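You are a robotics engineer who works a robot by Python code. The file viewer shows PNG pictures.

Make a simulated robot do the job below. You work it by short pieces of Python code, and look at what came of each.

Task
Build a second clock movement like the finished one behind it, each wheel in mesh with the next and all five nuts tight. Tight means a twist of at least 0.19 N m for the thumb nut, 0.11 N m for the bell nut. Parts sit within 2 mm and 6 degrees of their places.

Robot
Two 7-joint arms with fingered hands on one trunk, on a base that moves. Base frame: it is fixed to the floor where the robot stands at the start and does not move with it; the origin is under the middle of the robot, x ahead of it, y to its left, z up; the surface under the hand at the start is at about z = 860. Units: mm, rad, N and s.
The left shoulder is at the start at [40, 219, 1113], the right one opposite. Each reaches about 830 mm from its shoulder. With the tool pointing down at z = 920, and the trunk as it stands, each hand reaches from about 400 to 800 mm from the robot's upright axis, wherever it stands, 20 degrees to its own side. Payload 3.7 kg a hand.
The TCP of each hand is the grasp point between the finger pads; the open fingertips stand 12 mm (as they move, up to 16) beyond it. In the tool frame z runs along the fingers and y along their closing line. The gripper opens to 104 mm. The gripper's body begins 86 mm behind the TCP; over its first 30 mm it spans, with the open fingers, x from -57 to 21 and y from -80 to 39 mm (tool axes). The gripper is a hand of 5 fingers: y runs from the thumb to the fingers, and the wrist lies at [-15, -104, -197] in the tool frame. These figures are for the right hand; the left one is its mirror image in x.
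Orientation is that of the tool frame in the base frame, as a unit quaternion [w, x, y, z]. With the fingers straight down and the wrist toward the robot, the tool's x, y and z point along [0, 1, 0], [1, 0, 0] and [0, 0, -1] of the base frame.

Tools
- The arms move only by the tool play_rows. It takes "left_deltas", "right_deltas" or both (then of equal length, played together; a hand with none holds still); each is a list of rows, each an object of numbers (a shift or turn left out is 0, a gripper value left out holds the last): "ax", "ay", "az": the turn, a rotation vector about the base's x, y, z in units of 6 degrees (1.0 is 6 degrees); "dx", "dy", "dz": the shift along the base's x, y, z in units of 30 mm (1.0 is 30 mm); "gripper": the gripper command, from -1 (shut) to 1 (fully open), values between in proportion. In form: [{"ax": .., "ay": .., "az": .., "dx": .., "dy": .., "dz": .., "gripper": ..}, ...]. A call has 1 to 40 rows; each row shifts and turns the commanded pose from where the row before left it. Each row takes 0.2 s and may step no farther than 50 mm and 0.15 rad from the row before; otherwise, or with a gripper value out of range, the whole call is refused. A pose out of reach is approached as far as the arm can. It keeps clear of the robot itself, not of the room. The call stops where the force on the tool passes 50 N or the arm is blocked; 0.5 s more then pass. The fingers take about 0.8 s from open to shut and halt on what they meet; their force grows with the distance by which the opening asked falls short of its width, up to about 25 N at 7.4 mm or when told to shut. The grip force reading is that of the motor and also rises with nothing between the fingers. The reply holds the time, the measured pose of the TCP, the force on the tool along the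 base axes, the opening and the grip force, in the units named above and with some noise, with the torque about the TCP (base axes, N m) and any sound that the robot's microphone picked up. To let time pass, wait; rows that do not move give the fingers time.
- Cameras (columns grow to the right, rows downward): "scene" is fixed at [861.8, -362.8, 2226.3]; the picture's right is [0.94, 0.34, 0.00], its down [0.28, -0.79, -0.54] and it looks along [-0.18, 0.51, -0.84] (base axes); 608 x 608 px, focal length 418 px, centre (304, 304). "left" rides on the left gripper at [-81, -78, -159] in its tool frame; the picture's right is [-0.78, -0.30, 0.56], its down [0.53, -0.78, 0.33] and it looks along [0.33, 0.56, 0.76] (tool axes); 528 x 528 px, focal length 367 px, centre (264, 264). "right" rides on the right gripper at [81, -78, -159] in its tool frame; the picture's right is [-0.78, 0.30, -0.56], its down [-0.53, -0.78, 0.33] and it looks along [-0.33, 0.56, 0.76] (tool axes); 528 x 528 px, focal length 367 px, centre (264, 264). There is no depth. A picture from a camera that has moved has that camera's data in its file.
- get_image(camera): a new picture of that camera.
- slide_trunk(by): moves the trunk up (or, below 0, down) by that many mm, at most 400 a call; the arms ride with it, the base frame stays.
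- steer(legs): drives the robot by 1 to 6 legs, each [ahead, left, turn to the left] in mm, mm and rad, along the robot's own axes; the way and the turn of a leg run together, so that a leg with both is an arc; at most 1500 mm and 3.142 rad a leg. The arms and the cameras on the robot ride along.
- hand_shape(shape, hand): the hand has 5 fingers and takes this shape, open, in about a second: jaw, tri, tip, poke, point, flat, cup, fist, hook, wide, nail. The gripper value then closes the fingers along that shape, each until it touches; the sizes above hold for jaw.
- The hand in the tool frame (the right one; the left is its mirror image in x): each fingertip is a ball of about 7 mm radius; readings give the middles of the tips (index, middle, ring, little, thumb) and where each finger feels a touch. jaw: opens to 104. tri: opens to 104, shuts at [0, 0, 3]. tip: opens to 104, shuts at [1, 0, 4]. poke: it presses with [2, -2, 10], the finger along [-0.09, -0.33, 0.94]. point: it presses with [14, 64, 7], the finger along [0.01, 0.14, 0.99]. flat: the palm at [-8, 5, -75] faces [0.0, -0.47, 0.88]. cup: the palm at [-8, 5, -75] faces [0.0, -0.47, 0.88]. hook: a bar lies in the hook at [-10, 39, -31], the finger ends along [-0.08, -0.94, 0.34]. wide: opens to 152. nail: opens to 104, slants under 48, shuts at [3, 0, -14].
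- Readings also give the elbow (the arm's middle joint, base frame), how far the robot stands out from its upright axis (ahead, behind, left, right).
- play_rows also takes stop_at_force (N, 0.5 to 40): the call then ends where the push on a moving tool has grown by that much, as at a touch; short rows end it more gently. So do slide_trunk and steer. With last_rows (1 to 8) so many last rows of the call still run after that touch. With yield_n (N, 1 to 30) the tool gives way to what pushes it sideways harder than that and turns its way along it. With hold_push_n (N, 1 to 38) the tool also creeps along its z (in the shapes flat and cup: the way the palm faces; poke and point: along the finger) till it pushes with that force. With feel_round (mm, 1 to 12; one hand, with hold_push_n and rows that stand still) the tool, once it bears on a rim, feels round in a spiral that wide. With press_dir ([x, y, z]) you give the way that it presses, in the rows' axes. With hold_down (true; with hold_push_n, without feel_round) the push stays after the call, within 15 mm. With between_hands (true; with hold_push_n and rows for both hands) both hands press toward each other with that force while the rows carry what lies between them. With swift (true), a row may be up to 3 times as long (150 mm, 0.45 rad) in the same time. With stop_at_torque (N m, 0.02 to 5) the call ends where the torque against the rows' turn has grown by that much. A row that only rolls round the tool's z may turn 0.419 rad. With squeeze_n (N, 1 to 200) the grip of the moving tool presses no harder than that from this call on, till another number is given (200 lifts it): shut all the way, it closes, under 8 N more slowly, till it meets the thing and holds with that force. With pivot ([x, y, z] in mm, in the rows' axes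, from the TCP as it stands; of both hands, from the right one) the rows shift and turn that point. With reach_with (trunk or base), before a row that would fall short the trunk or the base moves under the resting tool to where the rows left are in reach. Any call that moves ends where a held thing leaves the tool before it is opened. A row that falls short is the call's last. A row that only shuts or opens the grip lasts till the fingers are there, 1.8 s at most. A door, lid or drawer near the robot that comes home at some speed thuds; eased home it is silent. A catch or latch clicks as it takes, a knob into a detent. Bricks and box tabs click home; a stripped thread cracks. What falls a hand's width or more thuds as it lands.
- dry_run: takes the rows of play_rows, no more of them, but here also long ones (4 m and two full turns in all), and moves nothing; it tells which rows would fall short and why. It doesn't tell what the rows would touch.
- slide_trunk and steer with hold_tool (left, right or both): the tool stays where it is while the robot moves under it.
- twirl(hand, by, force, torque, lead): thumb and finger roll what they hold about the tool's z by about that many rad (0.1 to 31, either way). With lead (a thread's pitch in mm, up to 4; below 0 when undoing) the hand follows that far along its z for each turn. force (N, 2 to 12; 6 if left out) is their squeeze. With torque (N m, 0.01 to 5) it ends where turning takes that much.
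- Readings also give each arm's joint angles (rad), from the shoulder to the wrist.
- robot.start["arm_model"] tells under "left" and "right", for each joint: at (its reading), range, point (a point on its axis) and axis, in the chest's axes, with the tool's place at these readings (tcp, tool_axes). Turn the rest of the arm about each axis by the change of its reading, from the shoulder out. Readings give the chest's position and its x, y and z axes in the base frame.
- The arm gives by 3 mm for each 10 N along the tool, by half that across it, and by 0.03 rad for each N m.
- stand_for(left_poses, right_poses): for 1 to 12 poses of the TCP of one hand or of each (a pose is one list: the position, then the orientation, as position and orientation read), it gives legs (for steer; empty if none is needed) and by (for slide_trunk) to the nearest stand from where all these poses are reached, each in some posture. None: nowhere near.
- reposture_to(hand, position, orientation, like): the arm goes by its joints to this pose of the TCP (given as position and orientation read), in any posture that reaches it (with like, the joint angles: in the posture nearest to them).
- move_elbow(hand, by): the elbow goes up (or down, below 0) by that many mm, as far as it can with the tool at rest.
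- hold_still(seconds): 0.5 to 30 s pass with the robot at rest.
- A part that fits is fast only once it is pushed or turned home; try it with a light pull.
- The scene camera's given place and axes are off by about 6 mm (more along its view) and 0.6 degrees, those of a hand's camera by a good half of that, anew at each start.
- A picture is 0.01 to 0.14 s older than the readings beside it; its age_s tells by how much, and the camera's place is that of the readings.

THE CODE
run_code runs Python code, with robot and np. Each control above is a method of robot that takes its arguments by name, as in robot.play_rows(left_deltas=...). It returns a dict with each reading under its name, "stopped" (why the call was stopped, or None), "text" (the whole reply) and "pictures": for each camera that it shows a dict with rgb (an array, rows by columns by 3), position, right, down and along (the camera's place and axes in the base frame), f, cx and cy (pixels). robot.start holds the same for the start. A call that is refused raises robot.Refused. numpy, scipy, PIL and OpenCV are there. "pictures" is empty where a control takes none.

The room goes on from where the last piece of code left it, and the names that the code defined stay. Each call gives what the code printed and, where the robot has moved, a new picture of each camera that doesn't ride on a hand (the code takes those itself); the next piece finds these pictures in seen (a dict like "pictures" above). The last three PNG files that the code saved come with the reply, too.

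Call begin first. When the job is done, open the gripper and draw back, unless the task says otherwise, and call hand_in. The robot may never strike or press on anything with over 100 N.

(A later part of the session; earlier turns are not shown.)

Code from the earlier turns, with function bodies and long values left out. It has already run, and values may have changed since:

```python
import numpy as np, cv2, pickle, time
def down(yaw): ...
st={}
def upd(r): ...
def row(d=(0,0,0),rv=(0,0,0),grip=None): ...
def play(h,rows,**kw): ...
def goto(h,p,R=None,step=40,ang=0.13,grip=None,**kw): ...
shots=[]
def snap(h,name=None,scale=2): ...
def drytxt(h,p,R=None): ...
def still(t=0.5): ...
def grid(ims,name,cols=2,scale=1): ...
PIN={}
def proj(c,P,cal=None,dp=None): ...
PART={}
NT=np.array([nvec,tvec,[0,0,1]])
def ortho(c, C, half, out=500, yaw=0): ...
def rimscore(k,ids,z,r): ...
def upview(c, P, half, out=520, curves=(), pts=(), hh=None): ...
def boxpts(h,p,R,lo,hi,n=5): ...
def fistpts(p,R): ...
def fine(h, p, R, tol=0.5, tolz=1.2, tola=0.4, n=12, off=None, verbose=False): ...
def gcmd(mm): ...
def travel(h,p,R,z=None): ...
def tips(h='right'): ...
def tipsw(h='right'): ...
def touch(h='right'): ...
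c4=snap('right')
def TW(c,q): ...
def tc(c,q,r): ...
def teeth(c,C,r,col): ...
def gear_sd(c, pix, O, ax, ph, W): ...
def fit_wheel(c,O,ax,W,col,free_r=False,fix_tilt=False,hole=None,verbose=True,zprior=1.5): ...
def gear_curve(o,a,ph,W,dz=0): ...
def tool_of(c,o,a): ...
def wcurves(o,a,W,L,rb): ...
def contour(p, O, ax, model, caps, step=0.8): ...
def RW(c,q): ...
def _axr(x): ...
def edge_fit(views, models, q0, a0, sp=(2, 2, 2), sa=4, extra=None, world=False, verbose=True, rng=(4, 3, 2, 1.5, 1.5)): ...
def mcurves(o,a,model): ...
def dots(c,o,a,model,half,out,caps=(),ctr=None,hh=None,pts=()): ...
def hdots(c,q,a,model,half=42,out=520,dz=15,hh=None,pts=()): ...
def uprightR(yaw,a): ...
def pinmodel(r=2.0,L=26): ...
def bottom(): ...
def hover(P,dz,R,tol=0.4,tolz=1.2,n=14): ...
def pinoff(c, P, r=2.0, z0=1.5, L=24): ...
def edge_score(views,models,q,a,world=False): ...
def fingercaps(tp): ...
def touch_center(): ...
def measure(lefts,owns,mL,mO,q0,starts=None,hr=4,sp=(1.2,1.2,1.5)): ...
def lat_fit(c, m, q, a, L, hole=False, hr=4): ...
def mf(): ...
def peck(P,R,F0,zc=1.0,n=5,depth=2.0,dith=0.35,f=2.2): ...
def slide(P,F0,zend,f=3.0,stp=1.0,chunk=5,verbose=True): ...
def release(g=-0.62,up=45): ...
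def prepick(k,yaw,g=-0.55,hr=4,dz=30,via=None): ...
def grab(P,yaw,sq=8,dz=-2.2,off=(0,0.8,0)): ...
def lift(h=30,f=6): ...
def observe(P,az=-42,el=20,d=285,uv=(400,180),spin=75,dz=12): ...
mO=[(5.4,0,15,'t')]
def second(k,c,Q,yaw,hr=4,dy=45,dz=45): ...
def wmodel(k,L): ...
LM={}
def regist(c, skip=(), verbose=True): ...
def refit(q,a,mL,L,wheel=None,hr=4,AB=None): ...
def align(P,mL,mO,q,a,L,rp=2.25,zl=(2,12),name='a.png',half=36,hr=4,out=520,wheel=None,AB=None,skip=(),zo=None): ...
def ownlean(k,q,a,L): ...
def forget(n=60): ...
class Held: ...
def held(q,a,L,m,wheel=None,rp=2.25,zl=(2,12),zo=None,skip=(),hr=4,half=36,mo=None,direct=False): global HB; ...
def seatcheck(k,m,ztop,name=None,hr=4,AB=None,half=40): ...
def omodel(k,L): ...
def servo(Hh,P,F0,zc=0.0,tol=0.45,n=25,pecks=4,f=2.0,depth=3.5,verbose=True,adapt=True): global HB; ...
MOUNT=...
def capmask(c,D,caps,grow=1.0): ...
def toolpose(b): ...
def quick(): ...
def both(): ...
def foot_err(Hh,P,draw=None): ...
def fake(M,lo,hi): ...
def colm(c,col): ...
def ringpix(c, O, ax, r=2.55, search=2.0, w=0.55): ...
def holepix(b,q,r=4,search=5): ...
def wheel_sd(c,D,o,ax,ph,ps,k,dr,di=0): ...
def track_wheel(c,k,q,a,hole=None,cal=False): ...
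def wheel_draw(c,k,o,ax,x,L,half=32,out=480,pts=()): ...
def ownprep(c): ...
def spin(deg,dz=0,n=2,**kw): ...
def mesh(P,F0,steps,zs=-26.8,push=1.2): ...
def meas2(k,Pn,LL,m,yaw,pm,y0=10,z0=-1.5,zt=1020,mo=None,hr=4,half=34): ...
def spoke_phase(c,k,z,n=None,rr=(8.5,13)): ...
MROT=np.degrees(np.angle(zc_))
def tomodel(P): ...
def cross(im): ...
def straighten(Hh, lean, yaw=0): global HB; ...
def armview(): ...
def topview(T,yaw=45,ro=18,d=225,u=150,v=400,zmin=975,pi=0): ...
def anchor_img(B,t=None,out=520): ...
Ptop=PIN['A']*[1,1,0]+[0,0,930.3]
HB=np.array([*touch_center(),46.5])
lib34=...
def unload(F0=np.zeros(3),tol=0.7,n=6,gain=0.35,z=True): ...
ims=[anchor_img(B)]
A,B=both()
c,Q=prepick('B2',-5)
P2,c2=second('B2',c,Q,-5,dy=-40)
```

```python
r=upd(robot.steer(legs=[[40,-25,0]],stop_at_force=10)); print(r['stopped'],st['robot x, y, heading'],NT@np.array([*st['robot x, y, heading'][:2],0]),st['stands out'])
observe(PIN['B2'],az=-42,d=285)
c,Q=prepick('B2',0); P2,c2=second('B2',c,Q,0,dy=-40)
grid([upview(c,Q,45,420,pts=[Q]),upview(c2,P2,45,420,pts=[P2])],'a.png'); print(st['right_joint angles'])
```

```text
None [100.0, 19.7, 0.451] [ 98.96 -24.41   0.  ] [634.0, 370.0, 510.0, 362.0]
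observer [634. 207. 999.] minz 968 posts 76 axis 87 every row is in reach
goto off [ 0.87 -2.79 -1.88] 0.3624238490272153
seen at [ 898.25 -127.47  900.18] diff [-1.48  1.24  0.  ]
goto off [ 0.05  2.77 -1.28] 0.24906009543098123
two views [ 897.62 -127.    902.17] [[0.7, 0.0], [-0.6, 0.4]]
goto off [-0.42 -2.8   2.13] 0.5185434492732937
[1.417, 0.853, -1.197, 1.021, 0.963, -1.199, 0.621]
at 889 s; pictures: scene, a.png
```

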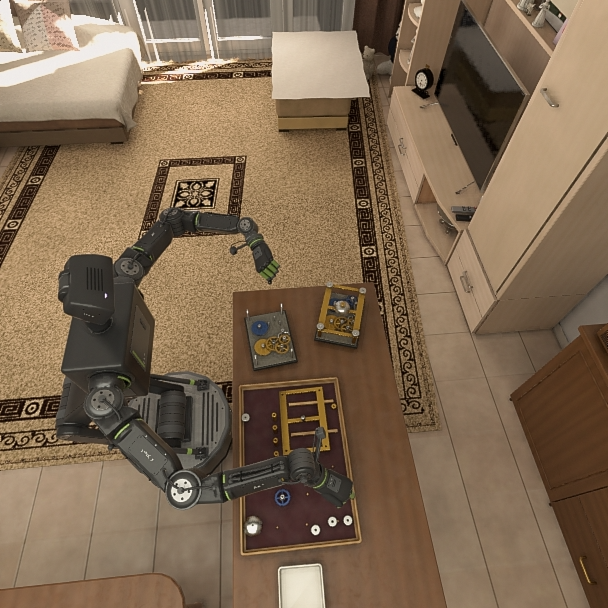

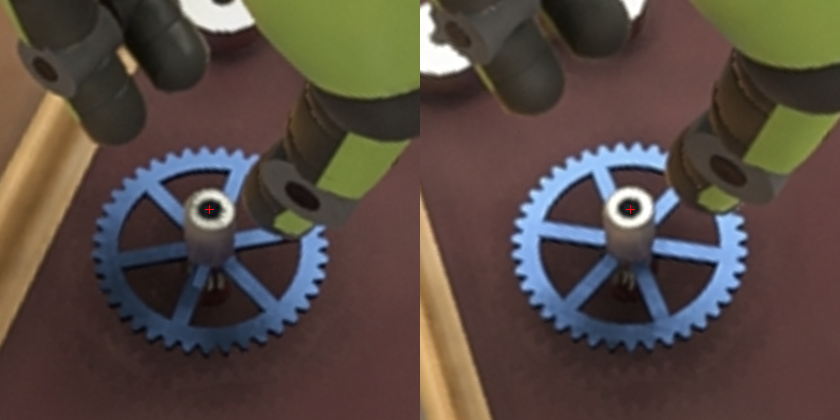

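```python
cg=grab(np.array([897.9,-127.2,901.6]),0,sq=9,dz=-1.5); lift(30); lift(50)
Pn=PIN['B2'].copy(); LL=36.2; mW=wmodel('B2',LL)
q,a=meas2('B2',Pn,LL,mW,88,Pn+[5,-15,80],y0=22,zt=1010)
Hh=held(q,a,LL,mW,'B2',skip=('B2',),half=34,zo=None); Rp=uprightR(88,a)
hover(Pn,30,Rp,tol=2,n=1); hover(Pn,6,Rp,tol=1,n=3); still(); F0=mf()
print(foot_err(Hh,Pn,'b.png'),Hh.last)
```

```text
err [0.2 0.  0.2]
gap 3.1 gf 6.0 [[2.9, 4.3, 4.2], [-6.9, 5.4, 4.6], None, None, [-1.4, -3.8, 2.4]] [-2.33  1.89] [ 0.31 -0.1   0.22]
lifted [ 896.1 -127.9  930.5] [ 0.    0.27 -0.4 ] [[3.2, 4.1, 3.6], [-6.5, 6.5, 3.2], None, None, [-1.7, -3.7, 3.0]] gf 6.5
lifted [ 896.4 -128.1  981.8] [ 0.14 -0.12 -0.35] [[3.9, 4.4, 4.8], [-6.1, 6.2, 3.6], None, None, [-1.8, -4.3, 2.6]] gf 6.2
goto off [ 1.13 -1.32  2.5 ] 0.183449697954061
score 1.195 top [-3.09  2.99  0.71] lean [-0.84  2.23]
score 1.192 top [-3.06  2.97  0.67] lean [-0.83  2.2 ]
(array([0.79, 0.61]), array([-1.01,  0.11]), np.float64(7.084381409407342), array([0.02, 1.01])) (array([-2.21,  3.97,  0.68]), array([-0.02,  0.06, -1.  ]))
at 919 s; pictures: scene, a.png, b.png
```

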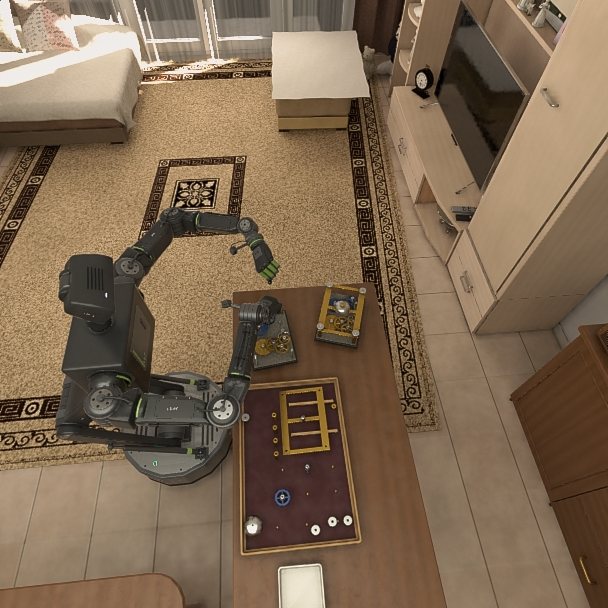

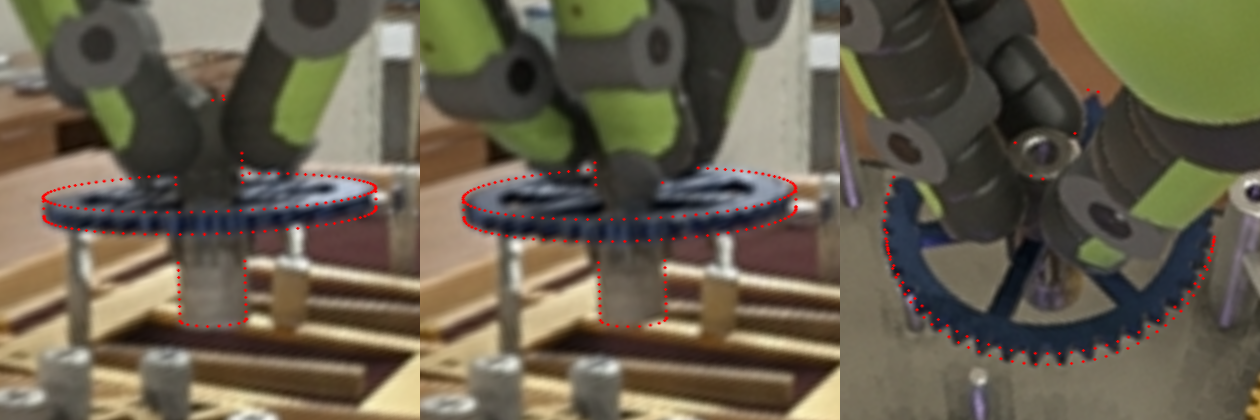

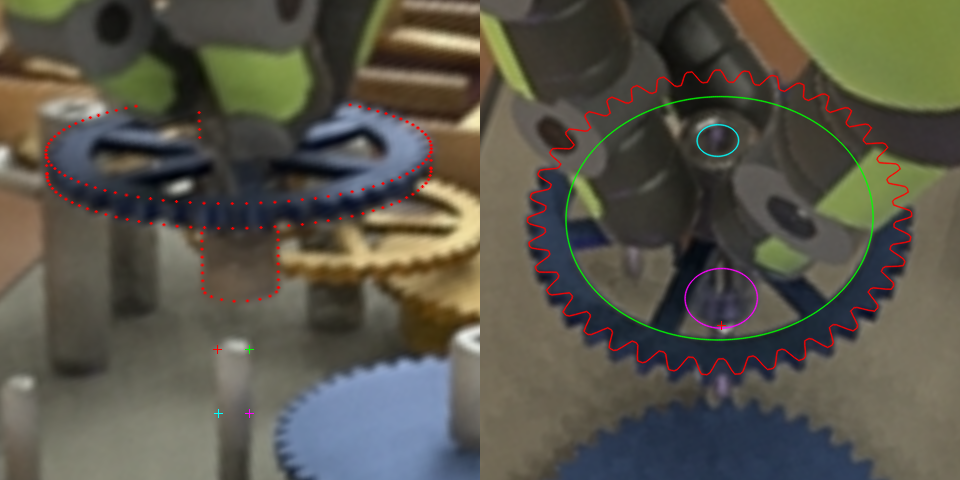

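```python
Pt=servo(Hh,Pn,F0); print(Pt)
if Pt is not None:
    slide(Pt,F0,-29,f=3,chunk=4)
    if bottom()[2]-Pt[2]>-26.5: print(mesh(Pt,F0,[-6]*6))
    A0,B0=both(); spin(-24,n=6,stop_at_force=5); print(mf()-F0,bottom()-Pt); A1,B1=both()
    C3=PIN['B1']*[1,1,0]+[8,8,897.3]
    grid([ortho(B0,C3,42,480),ortho(B1,C3,42,480),hdots(A1,Hh.q,Hh.a,mW,36,480,22)],'a.png',3)
```

```text
0 e [0.81 0.61] z 7.1 lean [0.07 1.  ]
1 e [ 0.07 -0.14] z 4.4 lean [-0.42  0.37]
2 e [ 0.23 -0.58] z 2.7 lean [-0.27  0.57]
3 e [ 0.55 -0.15] z 2.3 lean [-0.11  0.76]
4 e [ 0.35 -0.18] z 2.4 lean [-0.    0.82]
peck to [-0.45 -1.52] z -1.2 F [-0.45 -0.21  0.2 ] stop
  more [0.25 0.88] z -3.3 F [-0.46 -0.54 -0.07] 
[499.88 326.71 910.06]
slide [ 0.95 -0.82 -7.5 ] F [-0.74  0.16  0.04] 
slide [  0.25   0.18 -12.4 ] F [-0.67 -0.06 -0.31] 
slide [ -0.35  -0.22 -15.9 ] F [-0.01 -0.02  0.34] 
slide [  0.85  -1.25 -20.1 ] F [0.38 0.37 0.03] 
slide [ -0.45  -0.02 -21.9 ] F [ 0.12 -0.29 -0.42] stop
yaw 82 [  0.18   0.39 -23.6 ] F [ 1.45 -1.13  0.45] T 0.02
slide [ -0.82   0.99 -27.7 ] F [ 2.3  -2.68  1.9 ] 
slide [ -0.12   0.49 -29.8 ] F [ 2.22 -2.59  1.64] 
True
[-0.15 -2.34  0.96] [ -0.51  -1.13 -29.29]
at 944 s; pictures: scene, a.png
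```

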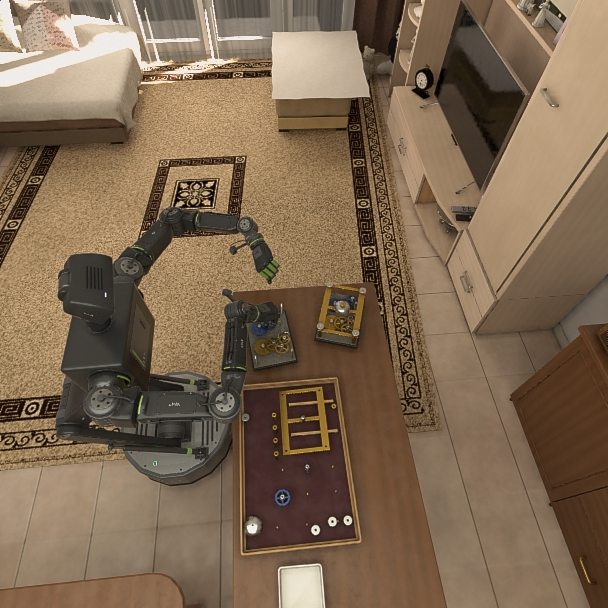

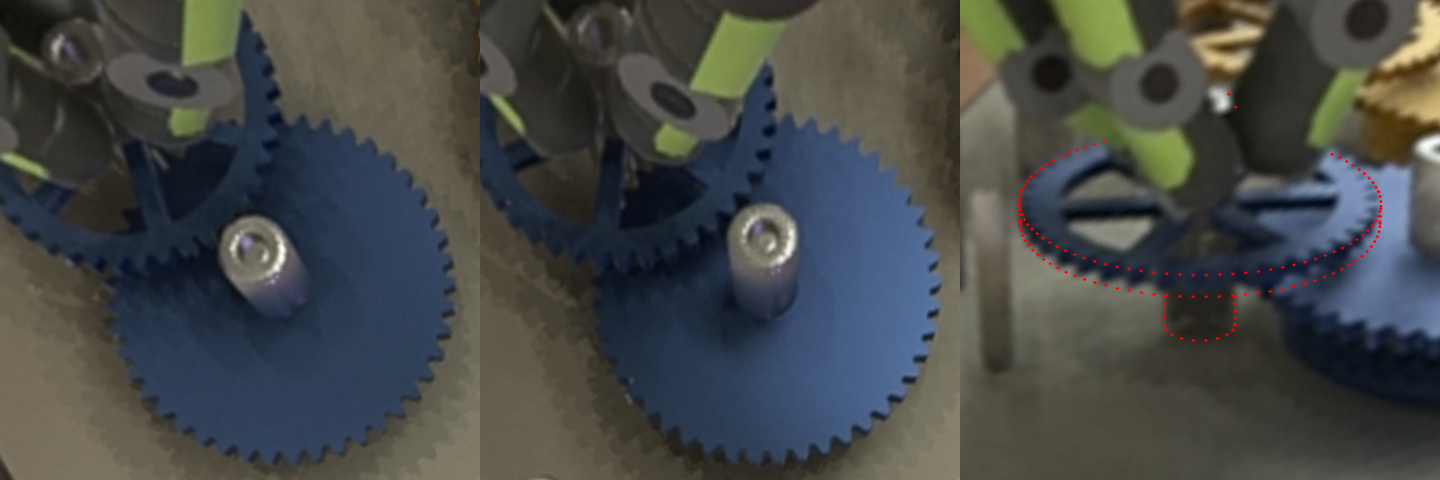

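```python
spin(22,n=5,stop_at_force=5); unload(F0*0,tol=1)
release(g=-0.7,up=70); MOUNT['B2']=918.8; LM['B2']=(PIN['B2']*[1,1,0]+[0,0,918.8],-1,2.5)
im1=seatcheck('B2',mW,918.8)
print(drytxt('right',PIN['B3']+[0,0,15],down(112)))
play('right',[row(grip=-0.55)])
c,Q=prepick('B3',25); P2,c2=second('B3',c,Q,25)
observe(PIN['B3'],az=-42,d=290)
grid([im1,upview(c,Q,45,520,pts=[Q])],'a.png')
```

```text
load [-0.2  -0.83 -0.33]
B2 top z 917.7 (expected 918.8), view shift [-0.38  0.2  -0.9 ]
every row is in reach
goto off [0.29 3.29 0.8 ] 0.09178679042832916
goto off [ 1.09 -2.61 -3.81] 0.14681555655397985
seen at [ 756.37 -199.44  907.61] diff [0.36 0.95 0.  ]
two views [ 756.82 -199.54  907.15] [[0.2, -0.2], [-0.3, 0.0]]
observer [ 654.  235. 1001.] minz 970 posts 85 axis 91 every row is in reach
at 967 s; pictures: scene, a.png
```

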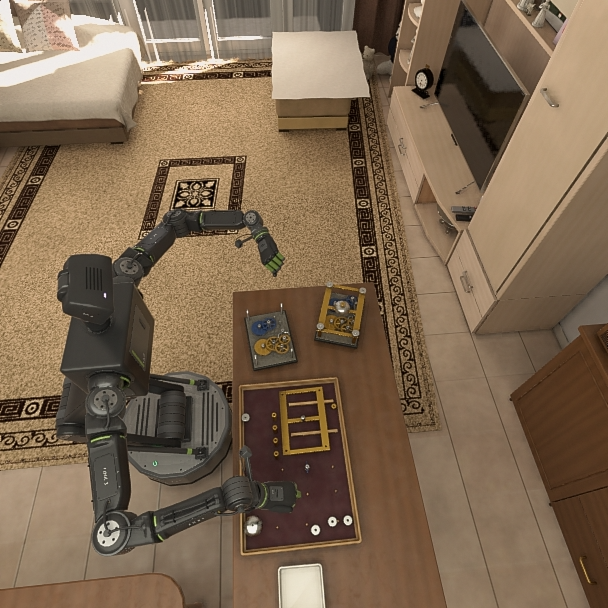

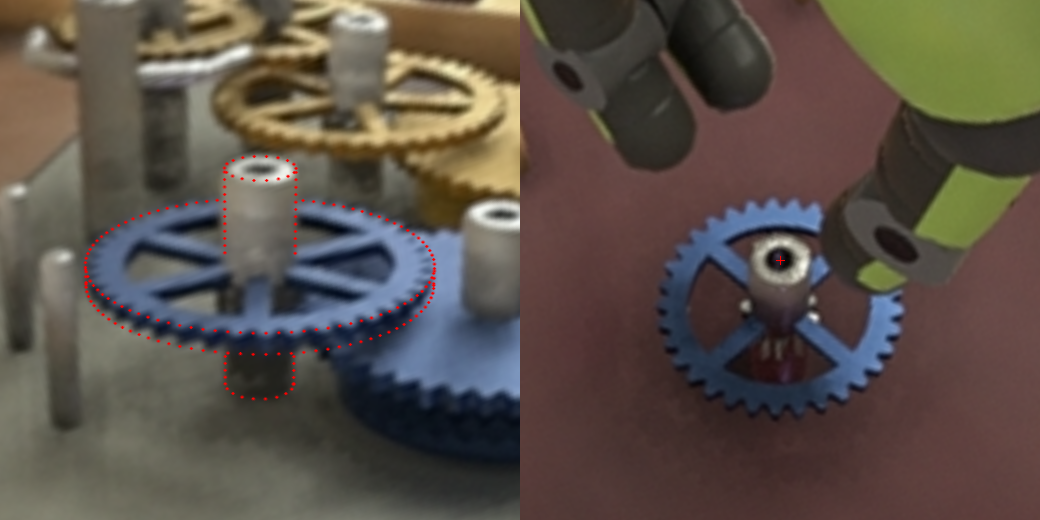

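```python
cg=grab(np.array([756.6,-199.5,907.5]),25,sq=9,dz=-1.5); lift(30); lift(50)
Pn=PIN['B3'].copy(); LL=42.2; mW=wmodel('B3',LL)
q,a=meas2('B3',Pn,LL,mW,112,Pn+[5,-20,88],y0=30,zt=1015)
Hh=held(q,a,LL,mW,'B3',skip=('B3',),half=31,zo=None); Rp=uprightR(112,a)
hover(Pn,42,Rp,tol=2,n=1); hover(Pn,6,Rp,tol=1,n=3); still(); F0=mf()
print(foot_err(Hh,Pn,'b.png'),Hh.last)
```

```text
err [-0.33  0.26 -0.4 ]
gap 1.8 gf 6.6 [[4.0, 1.2, 4.2], [-4.6, 3.6, 4.2], None, None, [-1.3, -6.2, 3.0]] [-1.16 -0.7 ] [0.17 0.32 0.13]
lifted [ 754.9 -200.7  934. ] [ 0.01  0.2  -0.79] [[4.0, 2.3, 3.4], [-5.5, 3.9, 3.8], None, None, [-0.7, -4.5, 3.0]] gf 6.8
lifted [ 757.5 -198.8  984.8] [-0.42 -0.26 -0.41] [[4.8, 3.0, 4.2], [-5.8, 4.5, 4.0], None, None, [-0.7, -4.1, 3.2]] gf 9.2
goto off [-1.83  0.97  2.9 ] 0.2766253432143131
goto off [2.77 0.37 1.71] 0.42768488752248235
score 1.123 top [-1.67  2.7  -1.14] lean [-0.16 -1.79]
score 1.117 top [-1.6   2.57 -1.14] lean [-3.03 -1.29]
(array([-0.39,  3.35]), array([-2.26, -1.85]), np.float64(6.26733843630393), array([-0.91,  2.37])) (array([-1.23,  2.7 , -1.11]), array([-0.06,  0.07, -1.  ]))
at 1003 s; pictures: scene, a.png, b.png
```

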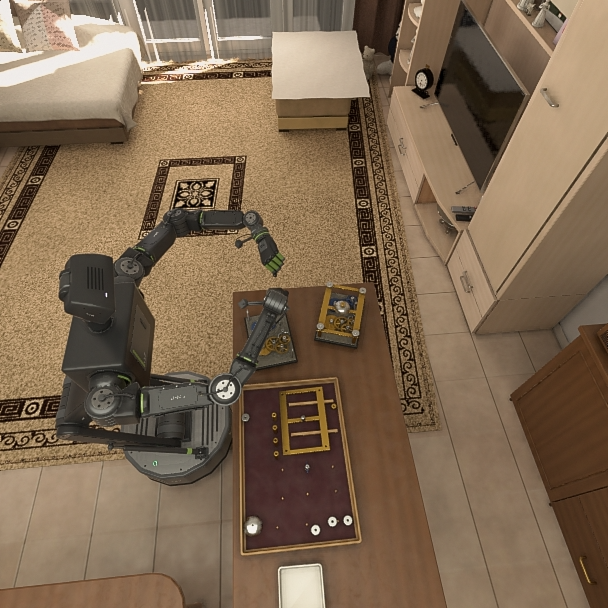

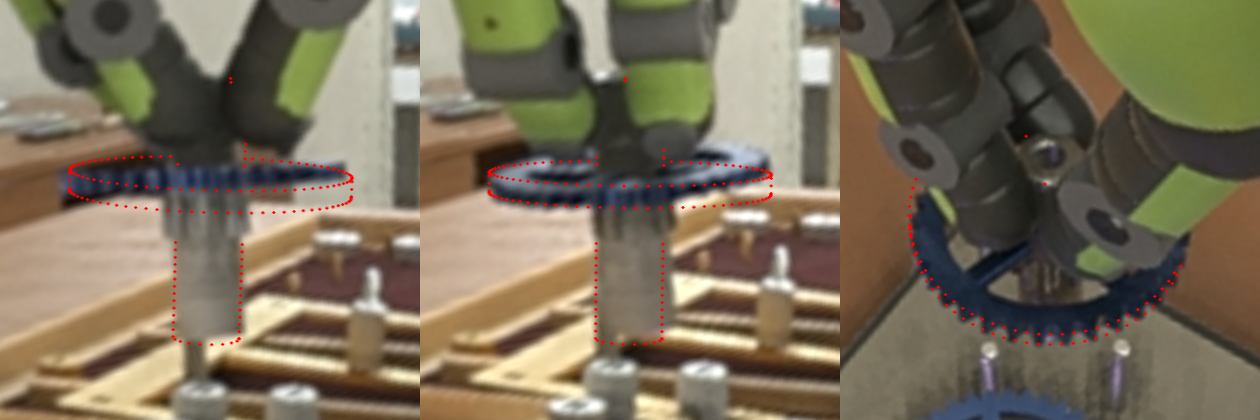

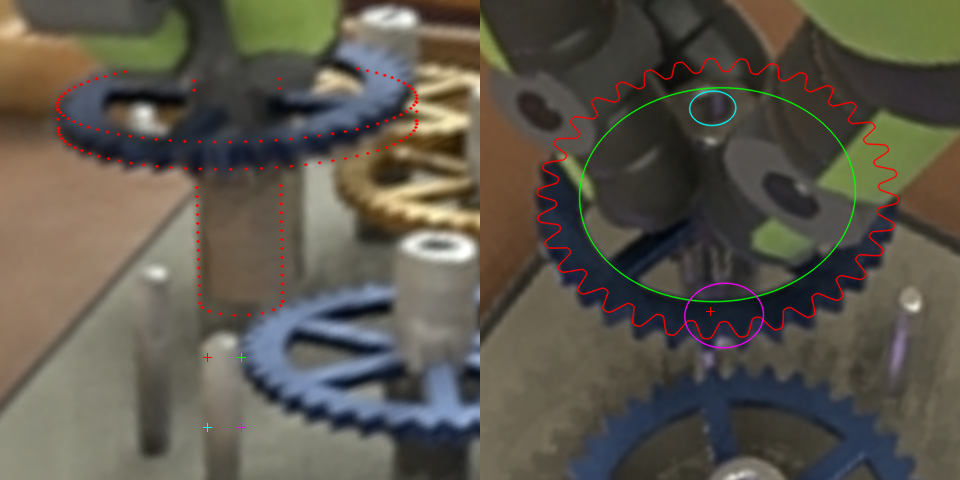

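```python
lib35=r'''
def refit2(Hh,q0,a0,yaw,P,dz=6,sz=1.0):
    global HB
    A,B=both(); h=holepix(B,q0,r=Hh.hr,search=4); ex=[lambda q_,a_:(proj(B,RW(B,q_))-h)/0.35]
    if Hh.wheel:
        o,ax,x,rms=track_wheel(B,Hh.wheel,q0,a0,h); cw=proj(B,RW(B,o-ax*16)); rt=np.array([-0.70,-0.71,0])
        ex.append(lambda q_,a_:np.r_[np.degrees((a_-ax)@rt)/0.7,(proj(B,RW(B,q_-a_*16))-cw)/0.8])
    exx=lambda q_,a_:np.concatenate([e(q_,a_) for e in ex]); V=[A,B];Ms=[Hh.m,Hh.mo or mO]
    R_=[edge_fit(V,Ms,q0+[0,0,z],a0+d,sp=(1,1,sz),sa=4,extra=exx,verbose=False) for z in(-1,0.7) for d in ([0,0,0],[.04,.04,0],[-.04,-.04,0],[.04,-.04,0],[-.04,.04,0])]
    Hh.q,Hh.a=max(R_,key=lambda r:edge_score(V,Ms,*r)); HB=Hh.q-Hh.a*Hh.L; print('refit top',Hh.q,'lean',np.degrees(Hh.a[:2]))
    hover(P,dz,uprightR(yaw,Hh.a),tol=1,n=2)
'''
open('/workdir/lib35.py','w').write(lib35); exec(lib35)
refit2(Hh,np.array([-1.0,2.3,-2.0]),np.array([-.07,.06,-1]),112,Pn)
print(foot_err(Hh,Pn,'b.png'),Hh.last)
```

```text
refit top [-0.59  1.77 -2.41] lean [-2.04  1.3 ]
(array([-1.47,  0.57]), array([ 0.6 , -1.63]), np.float64(5.8244587906046945), array([0.18, 2.44])) (array([-0.62,  2.06, -2.31]), array([-0.03,  0.05, -1.  ]))
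at 1005 s; pictures: scene, b.png
```

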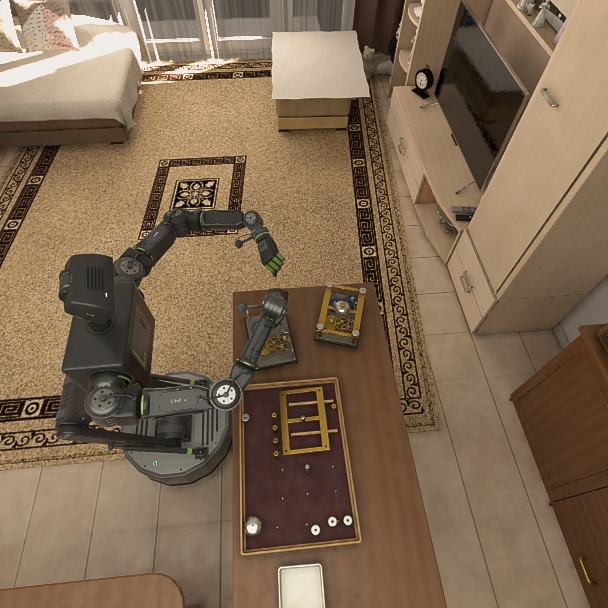

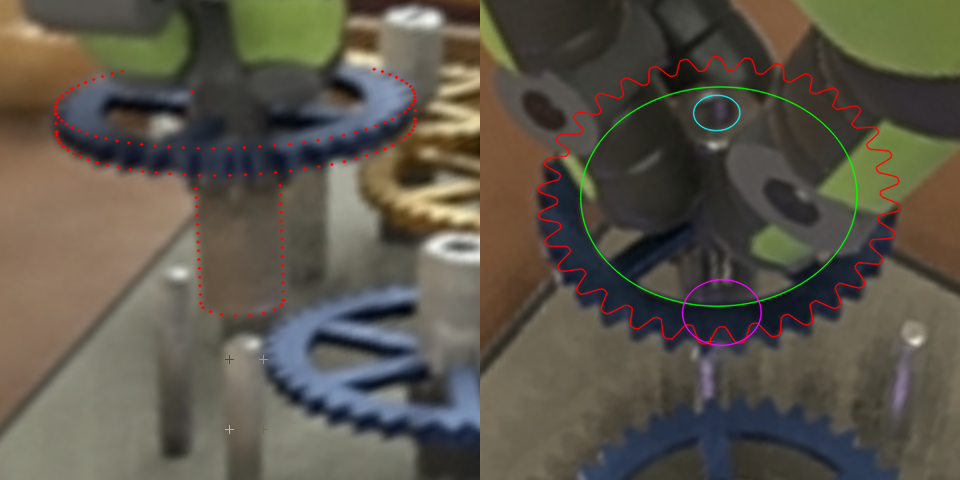

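```python
straighten(Hh,[0.18,2.2]); Hh.zl=(1.5,8)
Pt=servo(Hh,Pn,F0); print(Pt)
if Pt is not None:
    slide(Pt,F0,-29,f=3,chunk=4)
    if bottom()[2]-Pt[2]>-26.5: slide(Pt,F0,-29,f=3.5,chunk=4)
A1,B1=both()
grid([hdots(A1,Hh.q,Hh.a,mW,45,520,15),hdots(B1,Hh.q,Hh.a,mO,45,520,15)],'a.png')
```

```text
0 e [-2.04 -0.02] z 6.0 lean [-0.69  0.59]
1 e [-0.85 -1.59] z 3.1 lean [-0.6  0.3]
2 e [1.65 2.98] z 1.8 lean [0.27 2.75]
3 e [-1.76 -0.45] z 1.4 lean [-1.89  1.55]
4 e [-2.   -2.76] z 2.3 lean [-1.78  1.65]
5 e [ 0.31 -0.27] z 3.5 lean [-2.09  1.44]
6 e [0.58 0.08] z 2.5 lean [-1.92  1.56]
7 e [ 0.85 -0.04] z 2.4 lean [-1.92  1.48]
8 e [ 0.59 -0.49] z 2.2 lean [-1.91  1.56]
9 e [ 0.08 -0.03] z 1.7 lean [-1.67  2.04]
peck to [ 0.22 -0.97] z -0.1 F [ 0.23 -0.34  1.25] stop
10 e [1.05 1.75] z 2.0 lean [-1.67  1.58]
11 e [0.12 0.66] z 2.5 lean [-1.57  1.8 ]
12 e [-0.85 -0.91] z 2.1 lean [-1.63  1.62]
13 e [0.2  1.14] z 2.6 lean [-1.55  1.63]
14 e [-0.74 -1.05] z 1.2 lean [-1.41  1.76]
15 e [ 0.22 -0.52] z 2.9 lean [-2.54 -0.29]
16 e [0.86 0.61] z 2.8 lean [-1.59  1.37]
17 e [ 0.02 -0.27] z 1.8 lean [-1.56  1.62]
peck to [1.38 0.47] z -3.9 F [0.31 0.47 0.01] 
[506.64 355.96 910.09]
slide [-0.24  1.79 -6.75] F [0.5  0.34 0.28] 
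slide [  0.26  -0.81 -10.35] F [1.22 0.95 0.17] 
slide [  0.26   0.59 -15.15] F [1.87 0.43 1.75] 
slide [  0.06   0.99 -17.35] F [1.96 0.02 2.04] 
slide [  0.56  -0.61 -21.65] F [1.41 1.4  0.57] 
slide [  1.46  -1.11 -25.35] F [1.84 0.73 1.28] 
slide [  0.57  -0.49 -27.26] F [ 3.71  1.24 -0.28] stop
at 1040 s; pictures: scene, a.png
```

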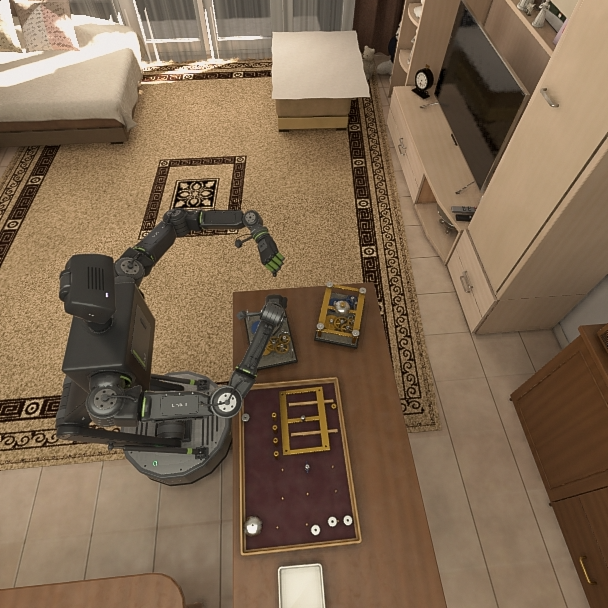

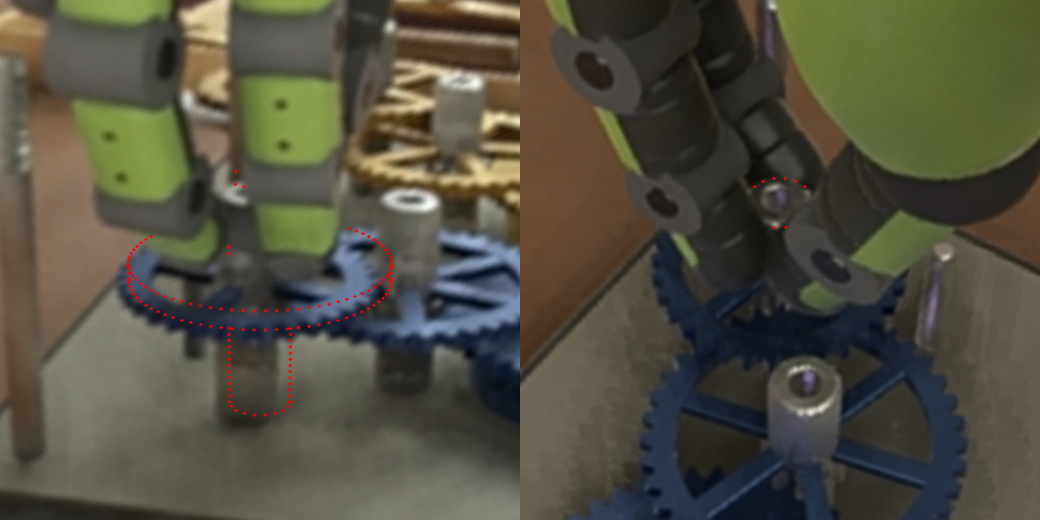

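```python
unload(F0*0,tol=1)
release(g=-0.7,up=70); MOUNT['B3']=924.6; LM['B3']=(PIN['B3']*[1,1,0]+[0,0,924.6],-1,2.5)
im1=seatcheck('B3',mW,924.6)
Cm=tomodel(PIN['F']); Cm[2]=915
ims=[cross(ortho(shots[i],Cm,30,390,MROT)) for i in (2,3,31)]+[cv2.resize(im1,(390,390))]
ims+=[cross(ortho(shots[i],PART['F']*[1,1,0]+[0,0,898.5],30,390,0)) for i in (16,17,19)]+[upview(c4,PART['F']-[0,0,20],30,390)]
grid(ims,'a.png',4)
```

```text
load [0.34 0.44 0.15]
B3 top z 923.1 (expected 924.6), view shift [0.39 0.16 2.4 ]
at 1047 s; pictures: scene, a.png
```

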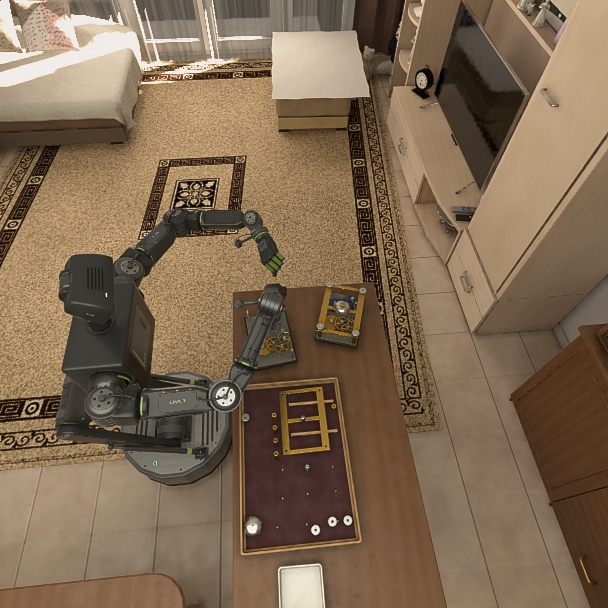

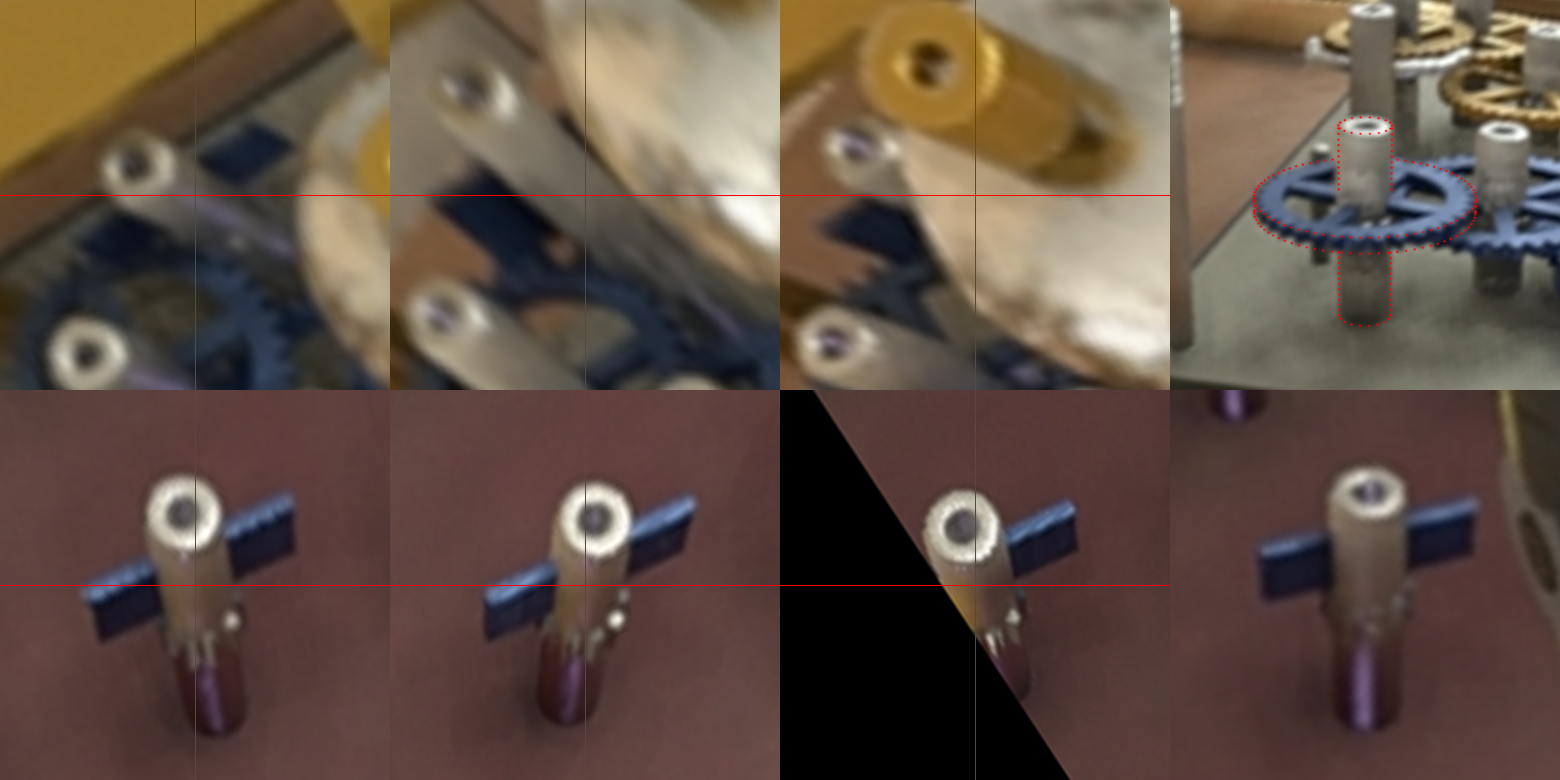

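```python
play('right',[row(grip=-0.55)])
c,Q=prepick('F',26); P2,c2=second('F',c,Q,26)
observe(PIN['F'],az=-44,d=300,spin=78)
print(Q,P2); grid([upview(c,Q,35,420,pts=[Q]),upview(c2,P2,35,420,pts=[P2])],'a.png')
```

```text
goto off [ 1.71  2.42 -1.2 ] 0.3350548300339562
seen at [797.15 -97.2  913.66] diff [0.65 1.52 0.  ]
two views [797.42 -97.68 911.45] [[-1.1, 1.0], [1.4, -0.1]]
observer [ 673.  219. 1009.] minz 977 posts 77 axis 98 every row is in reach
[797.15 -97.2  913.66] [797.42 -97.68 911.45]
at 1066 s; pictures: scene, a.png
```

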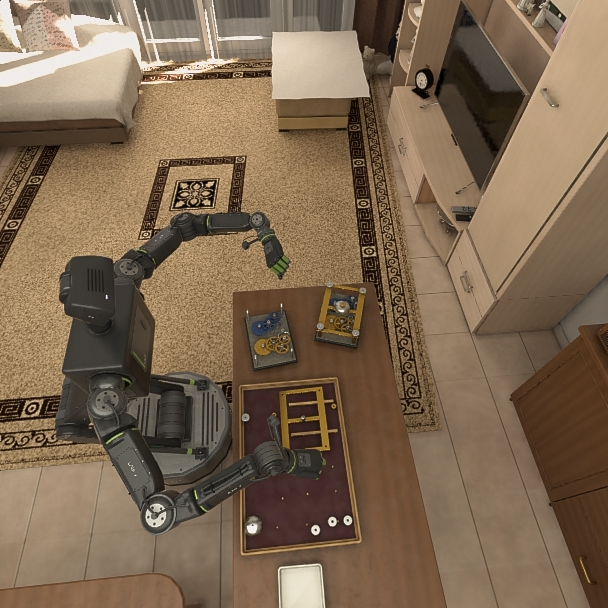

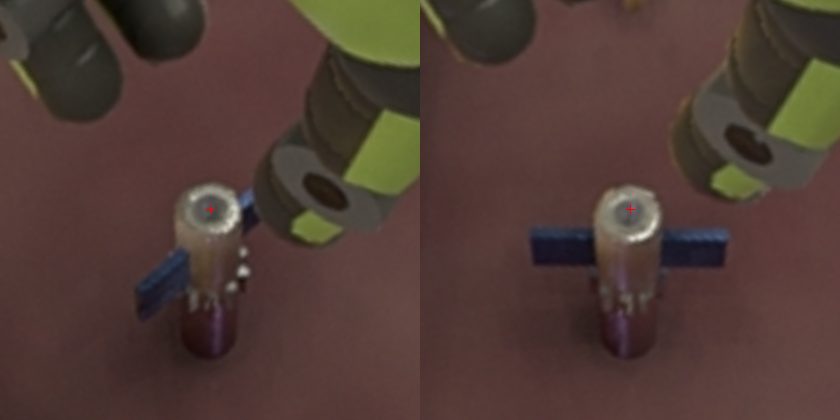

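```python
cg=grab(np.array([797.2,-97.8,913.4]),26,sq=9,dz=-0.3); cc=snap('right'); lift(30); lift(50)
Pn=PIN['F'].copy(); LL=48.0; mF=[(5.4,0,7,'lt'),(5.4,26,LL,'lbw')]; mFo=[(5.4,0,14.5,'t'),(5.4,28,LL,'lbw')]
q,a=meas2('F',Pn,LL,mF,68,Pn+[0,-20,95],y0=25,z0=0,mo=mFo)
```

```text
err [ 0.18 -0.45  0.6 ]
gap 2.3 gf 6.1 [[4.4, 3.9, 5.6], [-5.2, 6.4, 3.8], None, None, [-0.6, -2.5, 3.3]] [-0.97  2.95] [-0.03  0.09  0.19]
lifted [796.4 -97.1 942.1] [ 0.26  0.54 -0.35] [[3.2, 3.8, 4.2], [-4.5, 7.0, 2.9], None, None, [-0.8, -2.6, 3.6]] gf 6.4
lifted [796.7 -96.6 994. ] [ 0.02 -0.01 -0.3 ] [[4.4, 4.7, 4.3], [-4.8, 7.0, 4.2], None, None, [-1.0, -3.6, 3.0]] gf 6.0
goto off [ 2.9  -0.18  2.2 ] 0.34106713462773414
score 0.856 top [-1.36  3.21  0.97] lean [0.64 1.01]
score 0.827 top [-1.37  3.42  1.19] lean [1.39 1.73]
at 1092 s; pictures: scene, a.png
```

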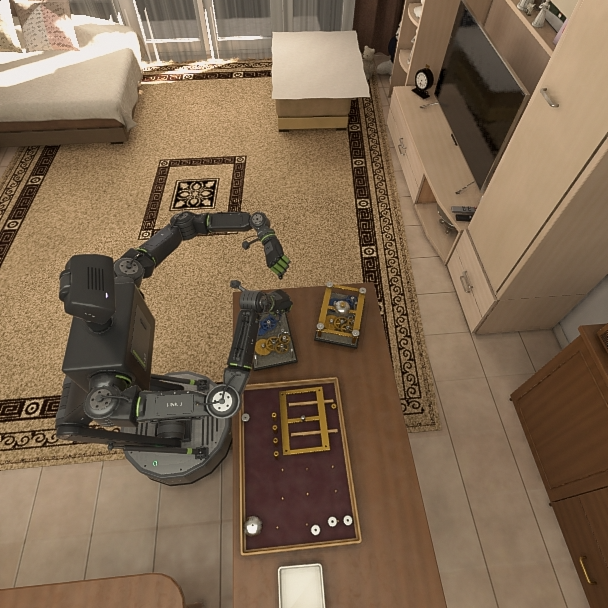

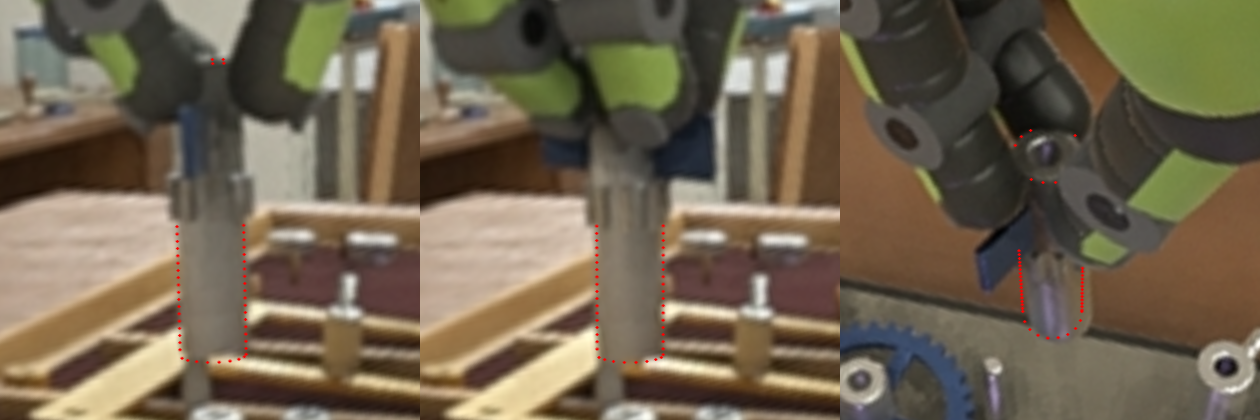

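```python
Hh=held(q,a,LL,mF,None,skip=('F',),half=28,mo=mFo,zo=(8,22),zl=(1.5,7)); Rp=uprightR(68,a)
hover(Pn,42,Rp,tol=2,n=1); hover(Pn,7,Rp,tol=1,n=3); still(); F0=mf()
print(foot_err(Hh,Pn,'a.png'),Hh.last)
grid([upview(c,Pn+[0,0,6],14,480) for c in shots[-2:]],'b.png')
```

```text
(array([0.79, 0.17]), array([-0.71,  0.17]), np.float64(7.512420676779243), array([0.9 , 0.57])) (array([-1.11,  3.28,  0.87]), array([-0.01,  0.04, -1.  ]))
at 1098 s; pictures: scene, a.png, b.png
```

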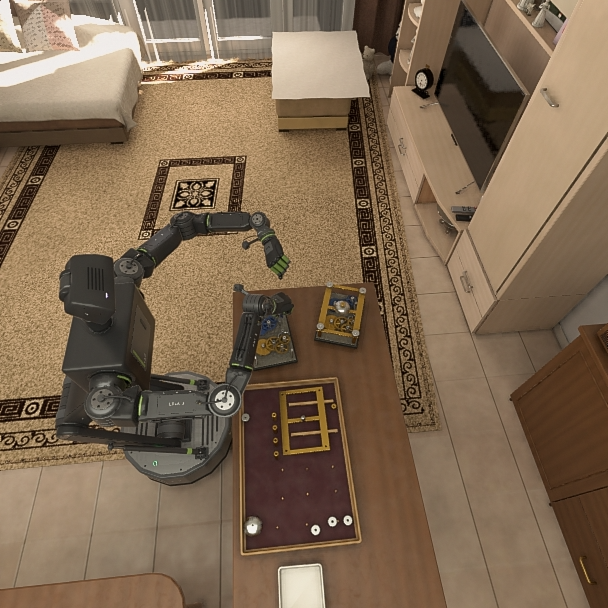

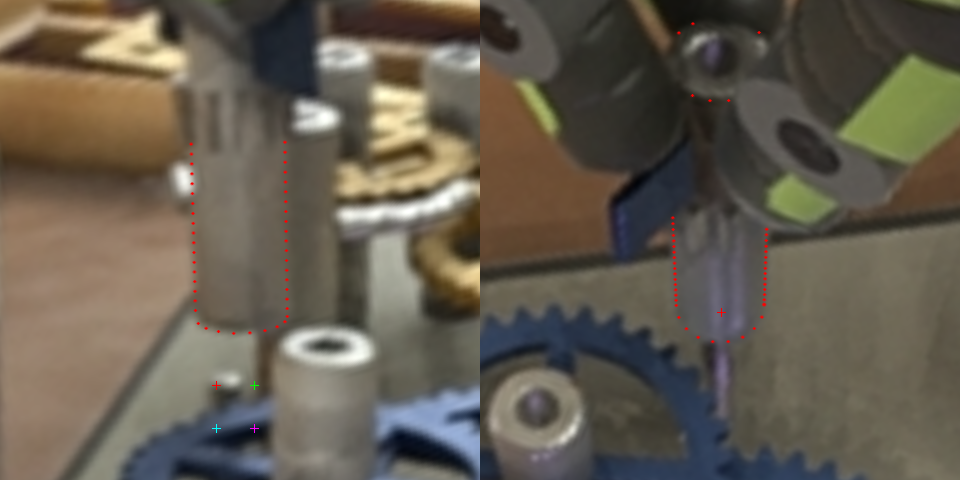

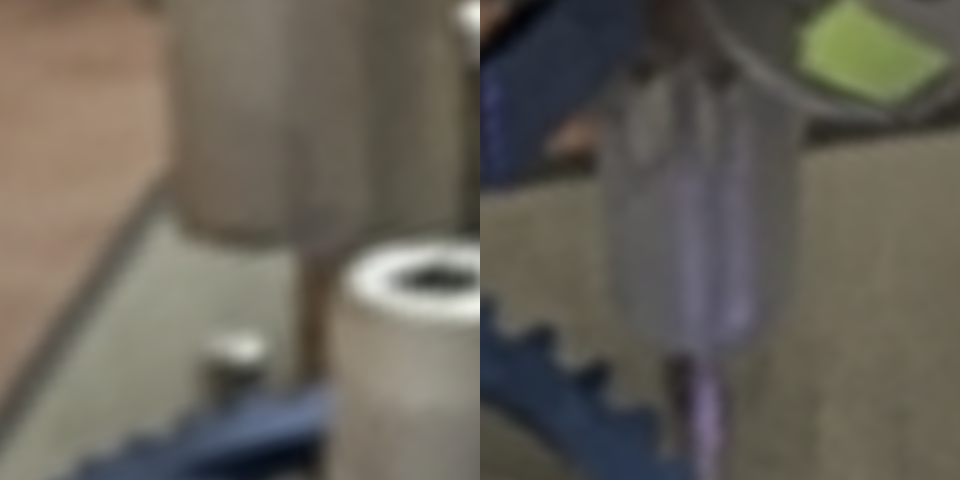

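```python
cL=shots[-2]; print(pinoff(cL,Pn,2.25,1.5,7),pinoff(cL,Pn,2.1,0.4,2.6))
Hh.zl=(0.4,2.6); Hh.rp=2.1; Hh.zo=None; Hh.bias=(0.15,-0.05)
Pt=servo(Hh,Pn,F0); print(Pt)
print(foot_err(Hh,Pn,'a.png'))
```

```text
(np.float64(0.7999999999999847), array([-0.71, -0.71,  0.  ])) (np.float64(1.2999999999999834), array([-0.71, -0.71,  0.  ]))
0 e [ 0.61 -0.01] z 7.5 lean [0.67 0.51]
1 e [1.81 0.81] z 3.7 lean [0.76 0.51]
2 e [1.78 0.03] z 3.3 lean [1.02 0.53]
3 e [-1.25 -1.14] z 2.2 lean [0.07 0.14]
4 e [-0.52  0.59] z 1.9 lean [-0.13  1.28]
5 e [-0.3  0.5] z 1.8 lean [0.03 1.27]
6 e [0.06 0.81] z 1.3 lean [-0.43  1.61]
7 e [0.03 0.14] z 2.5 lean [-0.11  1.86]
peck to [ 1.25 -0.43] z -2.7 F [ 0.09 -0.71 -0.35] 
[534.46 347.13 910.03]
(array([ 0.8 , -0.33]), array([-0.35,  0.65]), np.float64(-2.1731502902581497), array([2.43, 0.12]))
at 1108 s; pictures: scene, a.png
```

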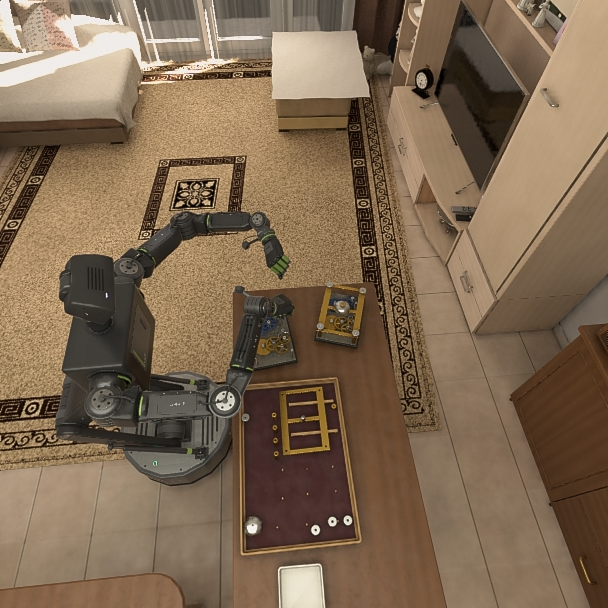

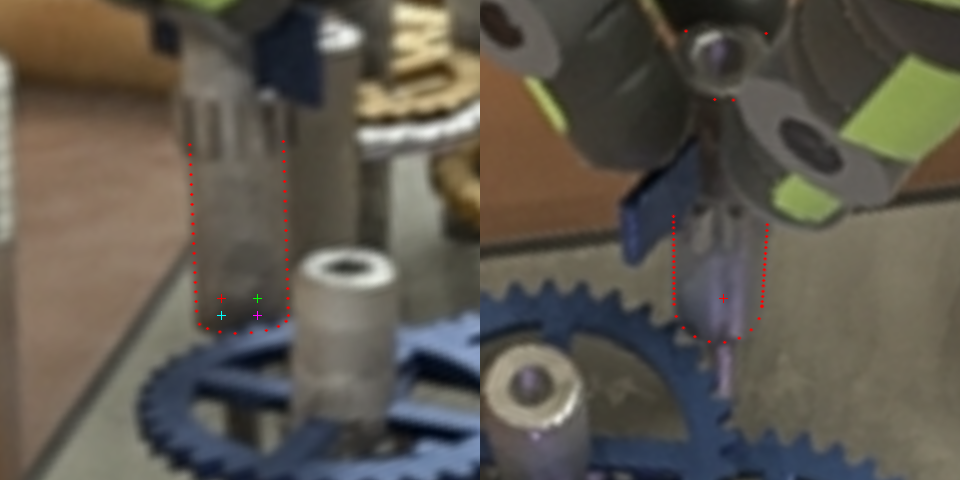

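```python
Pt=Pt+[0.8,-0.3,0]
slide(Pt,F0,-29,f=3,chunk=4)
if -26.5<bottom()[2]-Pt[2] and bottom()[2]-Pt[2]<-5: slide(Pt,F0,-29,f=3.5,chunk=4)
def fly_img(B,out=520):
    t=regist(B,('F',),False); return cross(ortho(B,PIN['F']*[1,1,0]+t+[0,0,923.0],30,out,32.5))
if bottom()[2]-Pt[2]<-26.5:
    unload(F0*0,tol=1); spin(-35,n=8,stop_at_force=5); unload(F0*0,tol=1)
A,B=both(); grid([fly_img(B),upview(A,Pn+[0,0,5],35,520)],'a.png')
```

```text
slide [ 0.37  0.06 -7.26] F [ 0.26 -0.1   0.25] 
slide [  0.34   2.18 -11.15] F [ 0.   -0.27 -0.11] 
slide [ -0.86  -0.12 -15.25] F [ 0.53 -0.22 -0.16] 
slide [ -1.25  -0.04 -18.84] F [ 2.21 -1.02  1.63] 
slide [  0.24  -0.92 -24.25] F [ 0.69 -0.13  0.18] 
slide [ -0.66   0.38 -27.95] F [ 0.73 -0.43  0.37] 
slide [  0.55  -0.02 -29.74] F [-0.23 -0.55  2.39] 
load [-0.37  0.11  0.  ]
load [-0.64 -0.71 -0.02]
at 1127 s; pictures: scene, a.png
```

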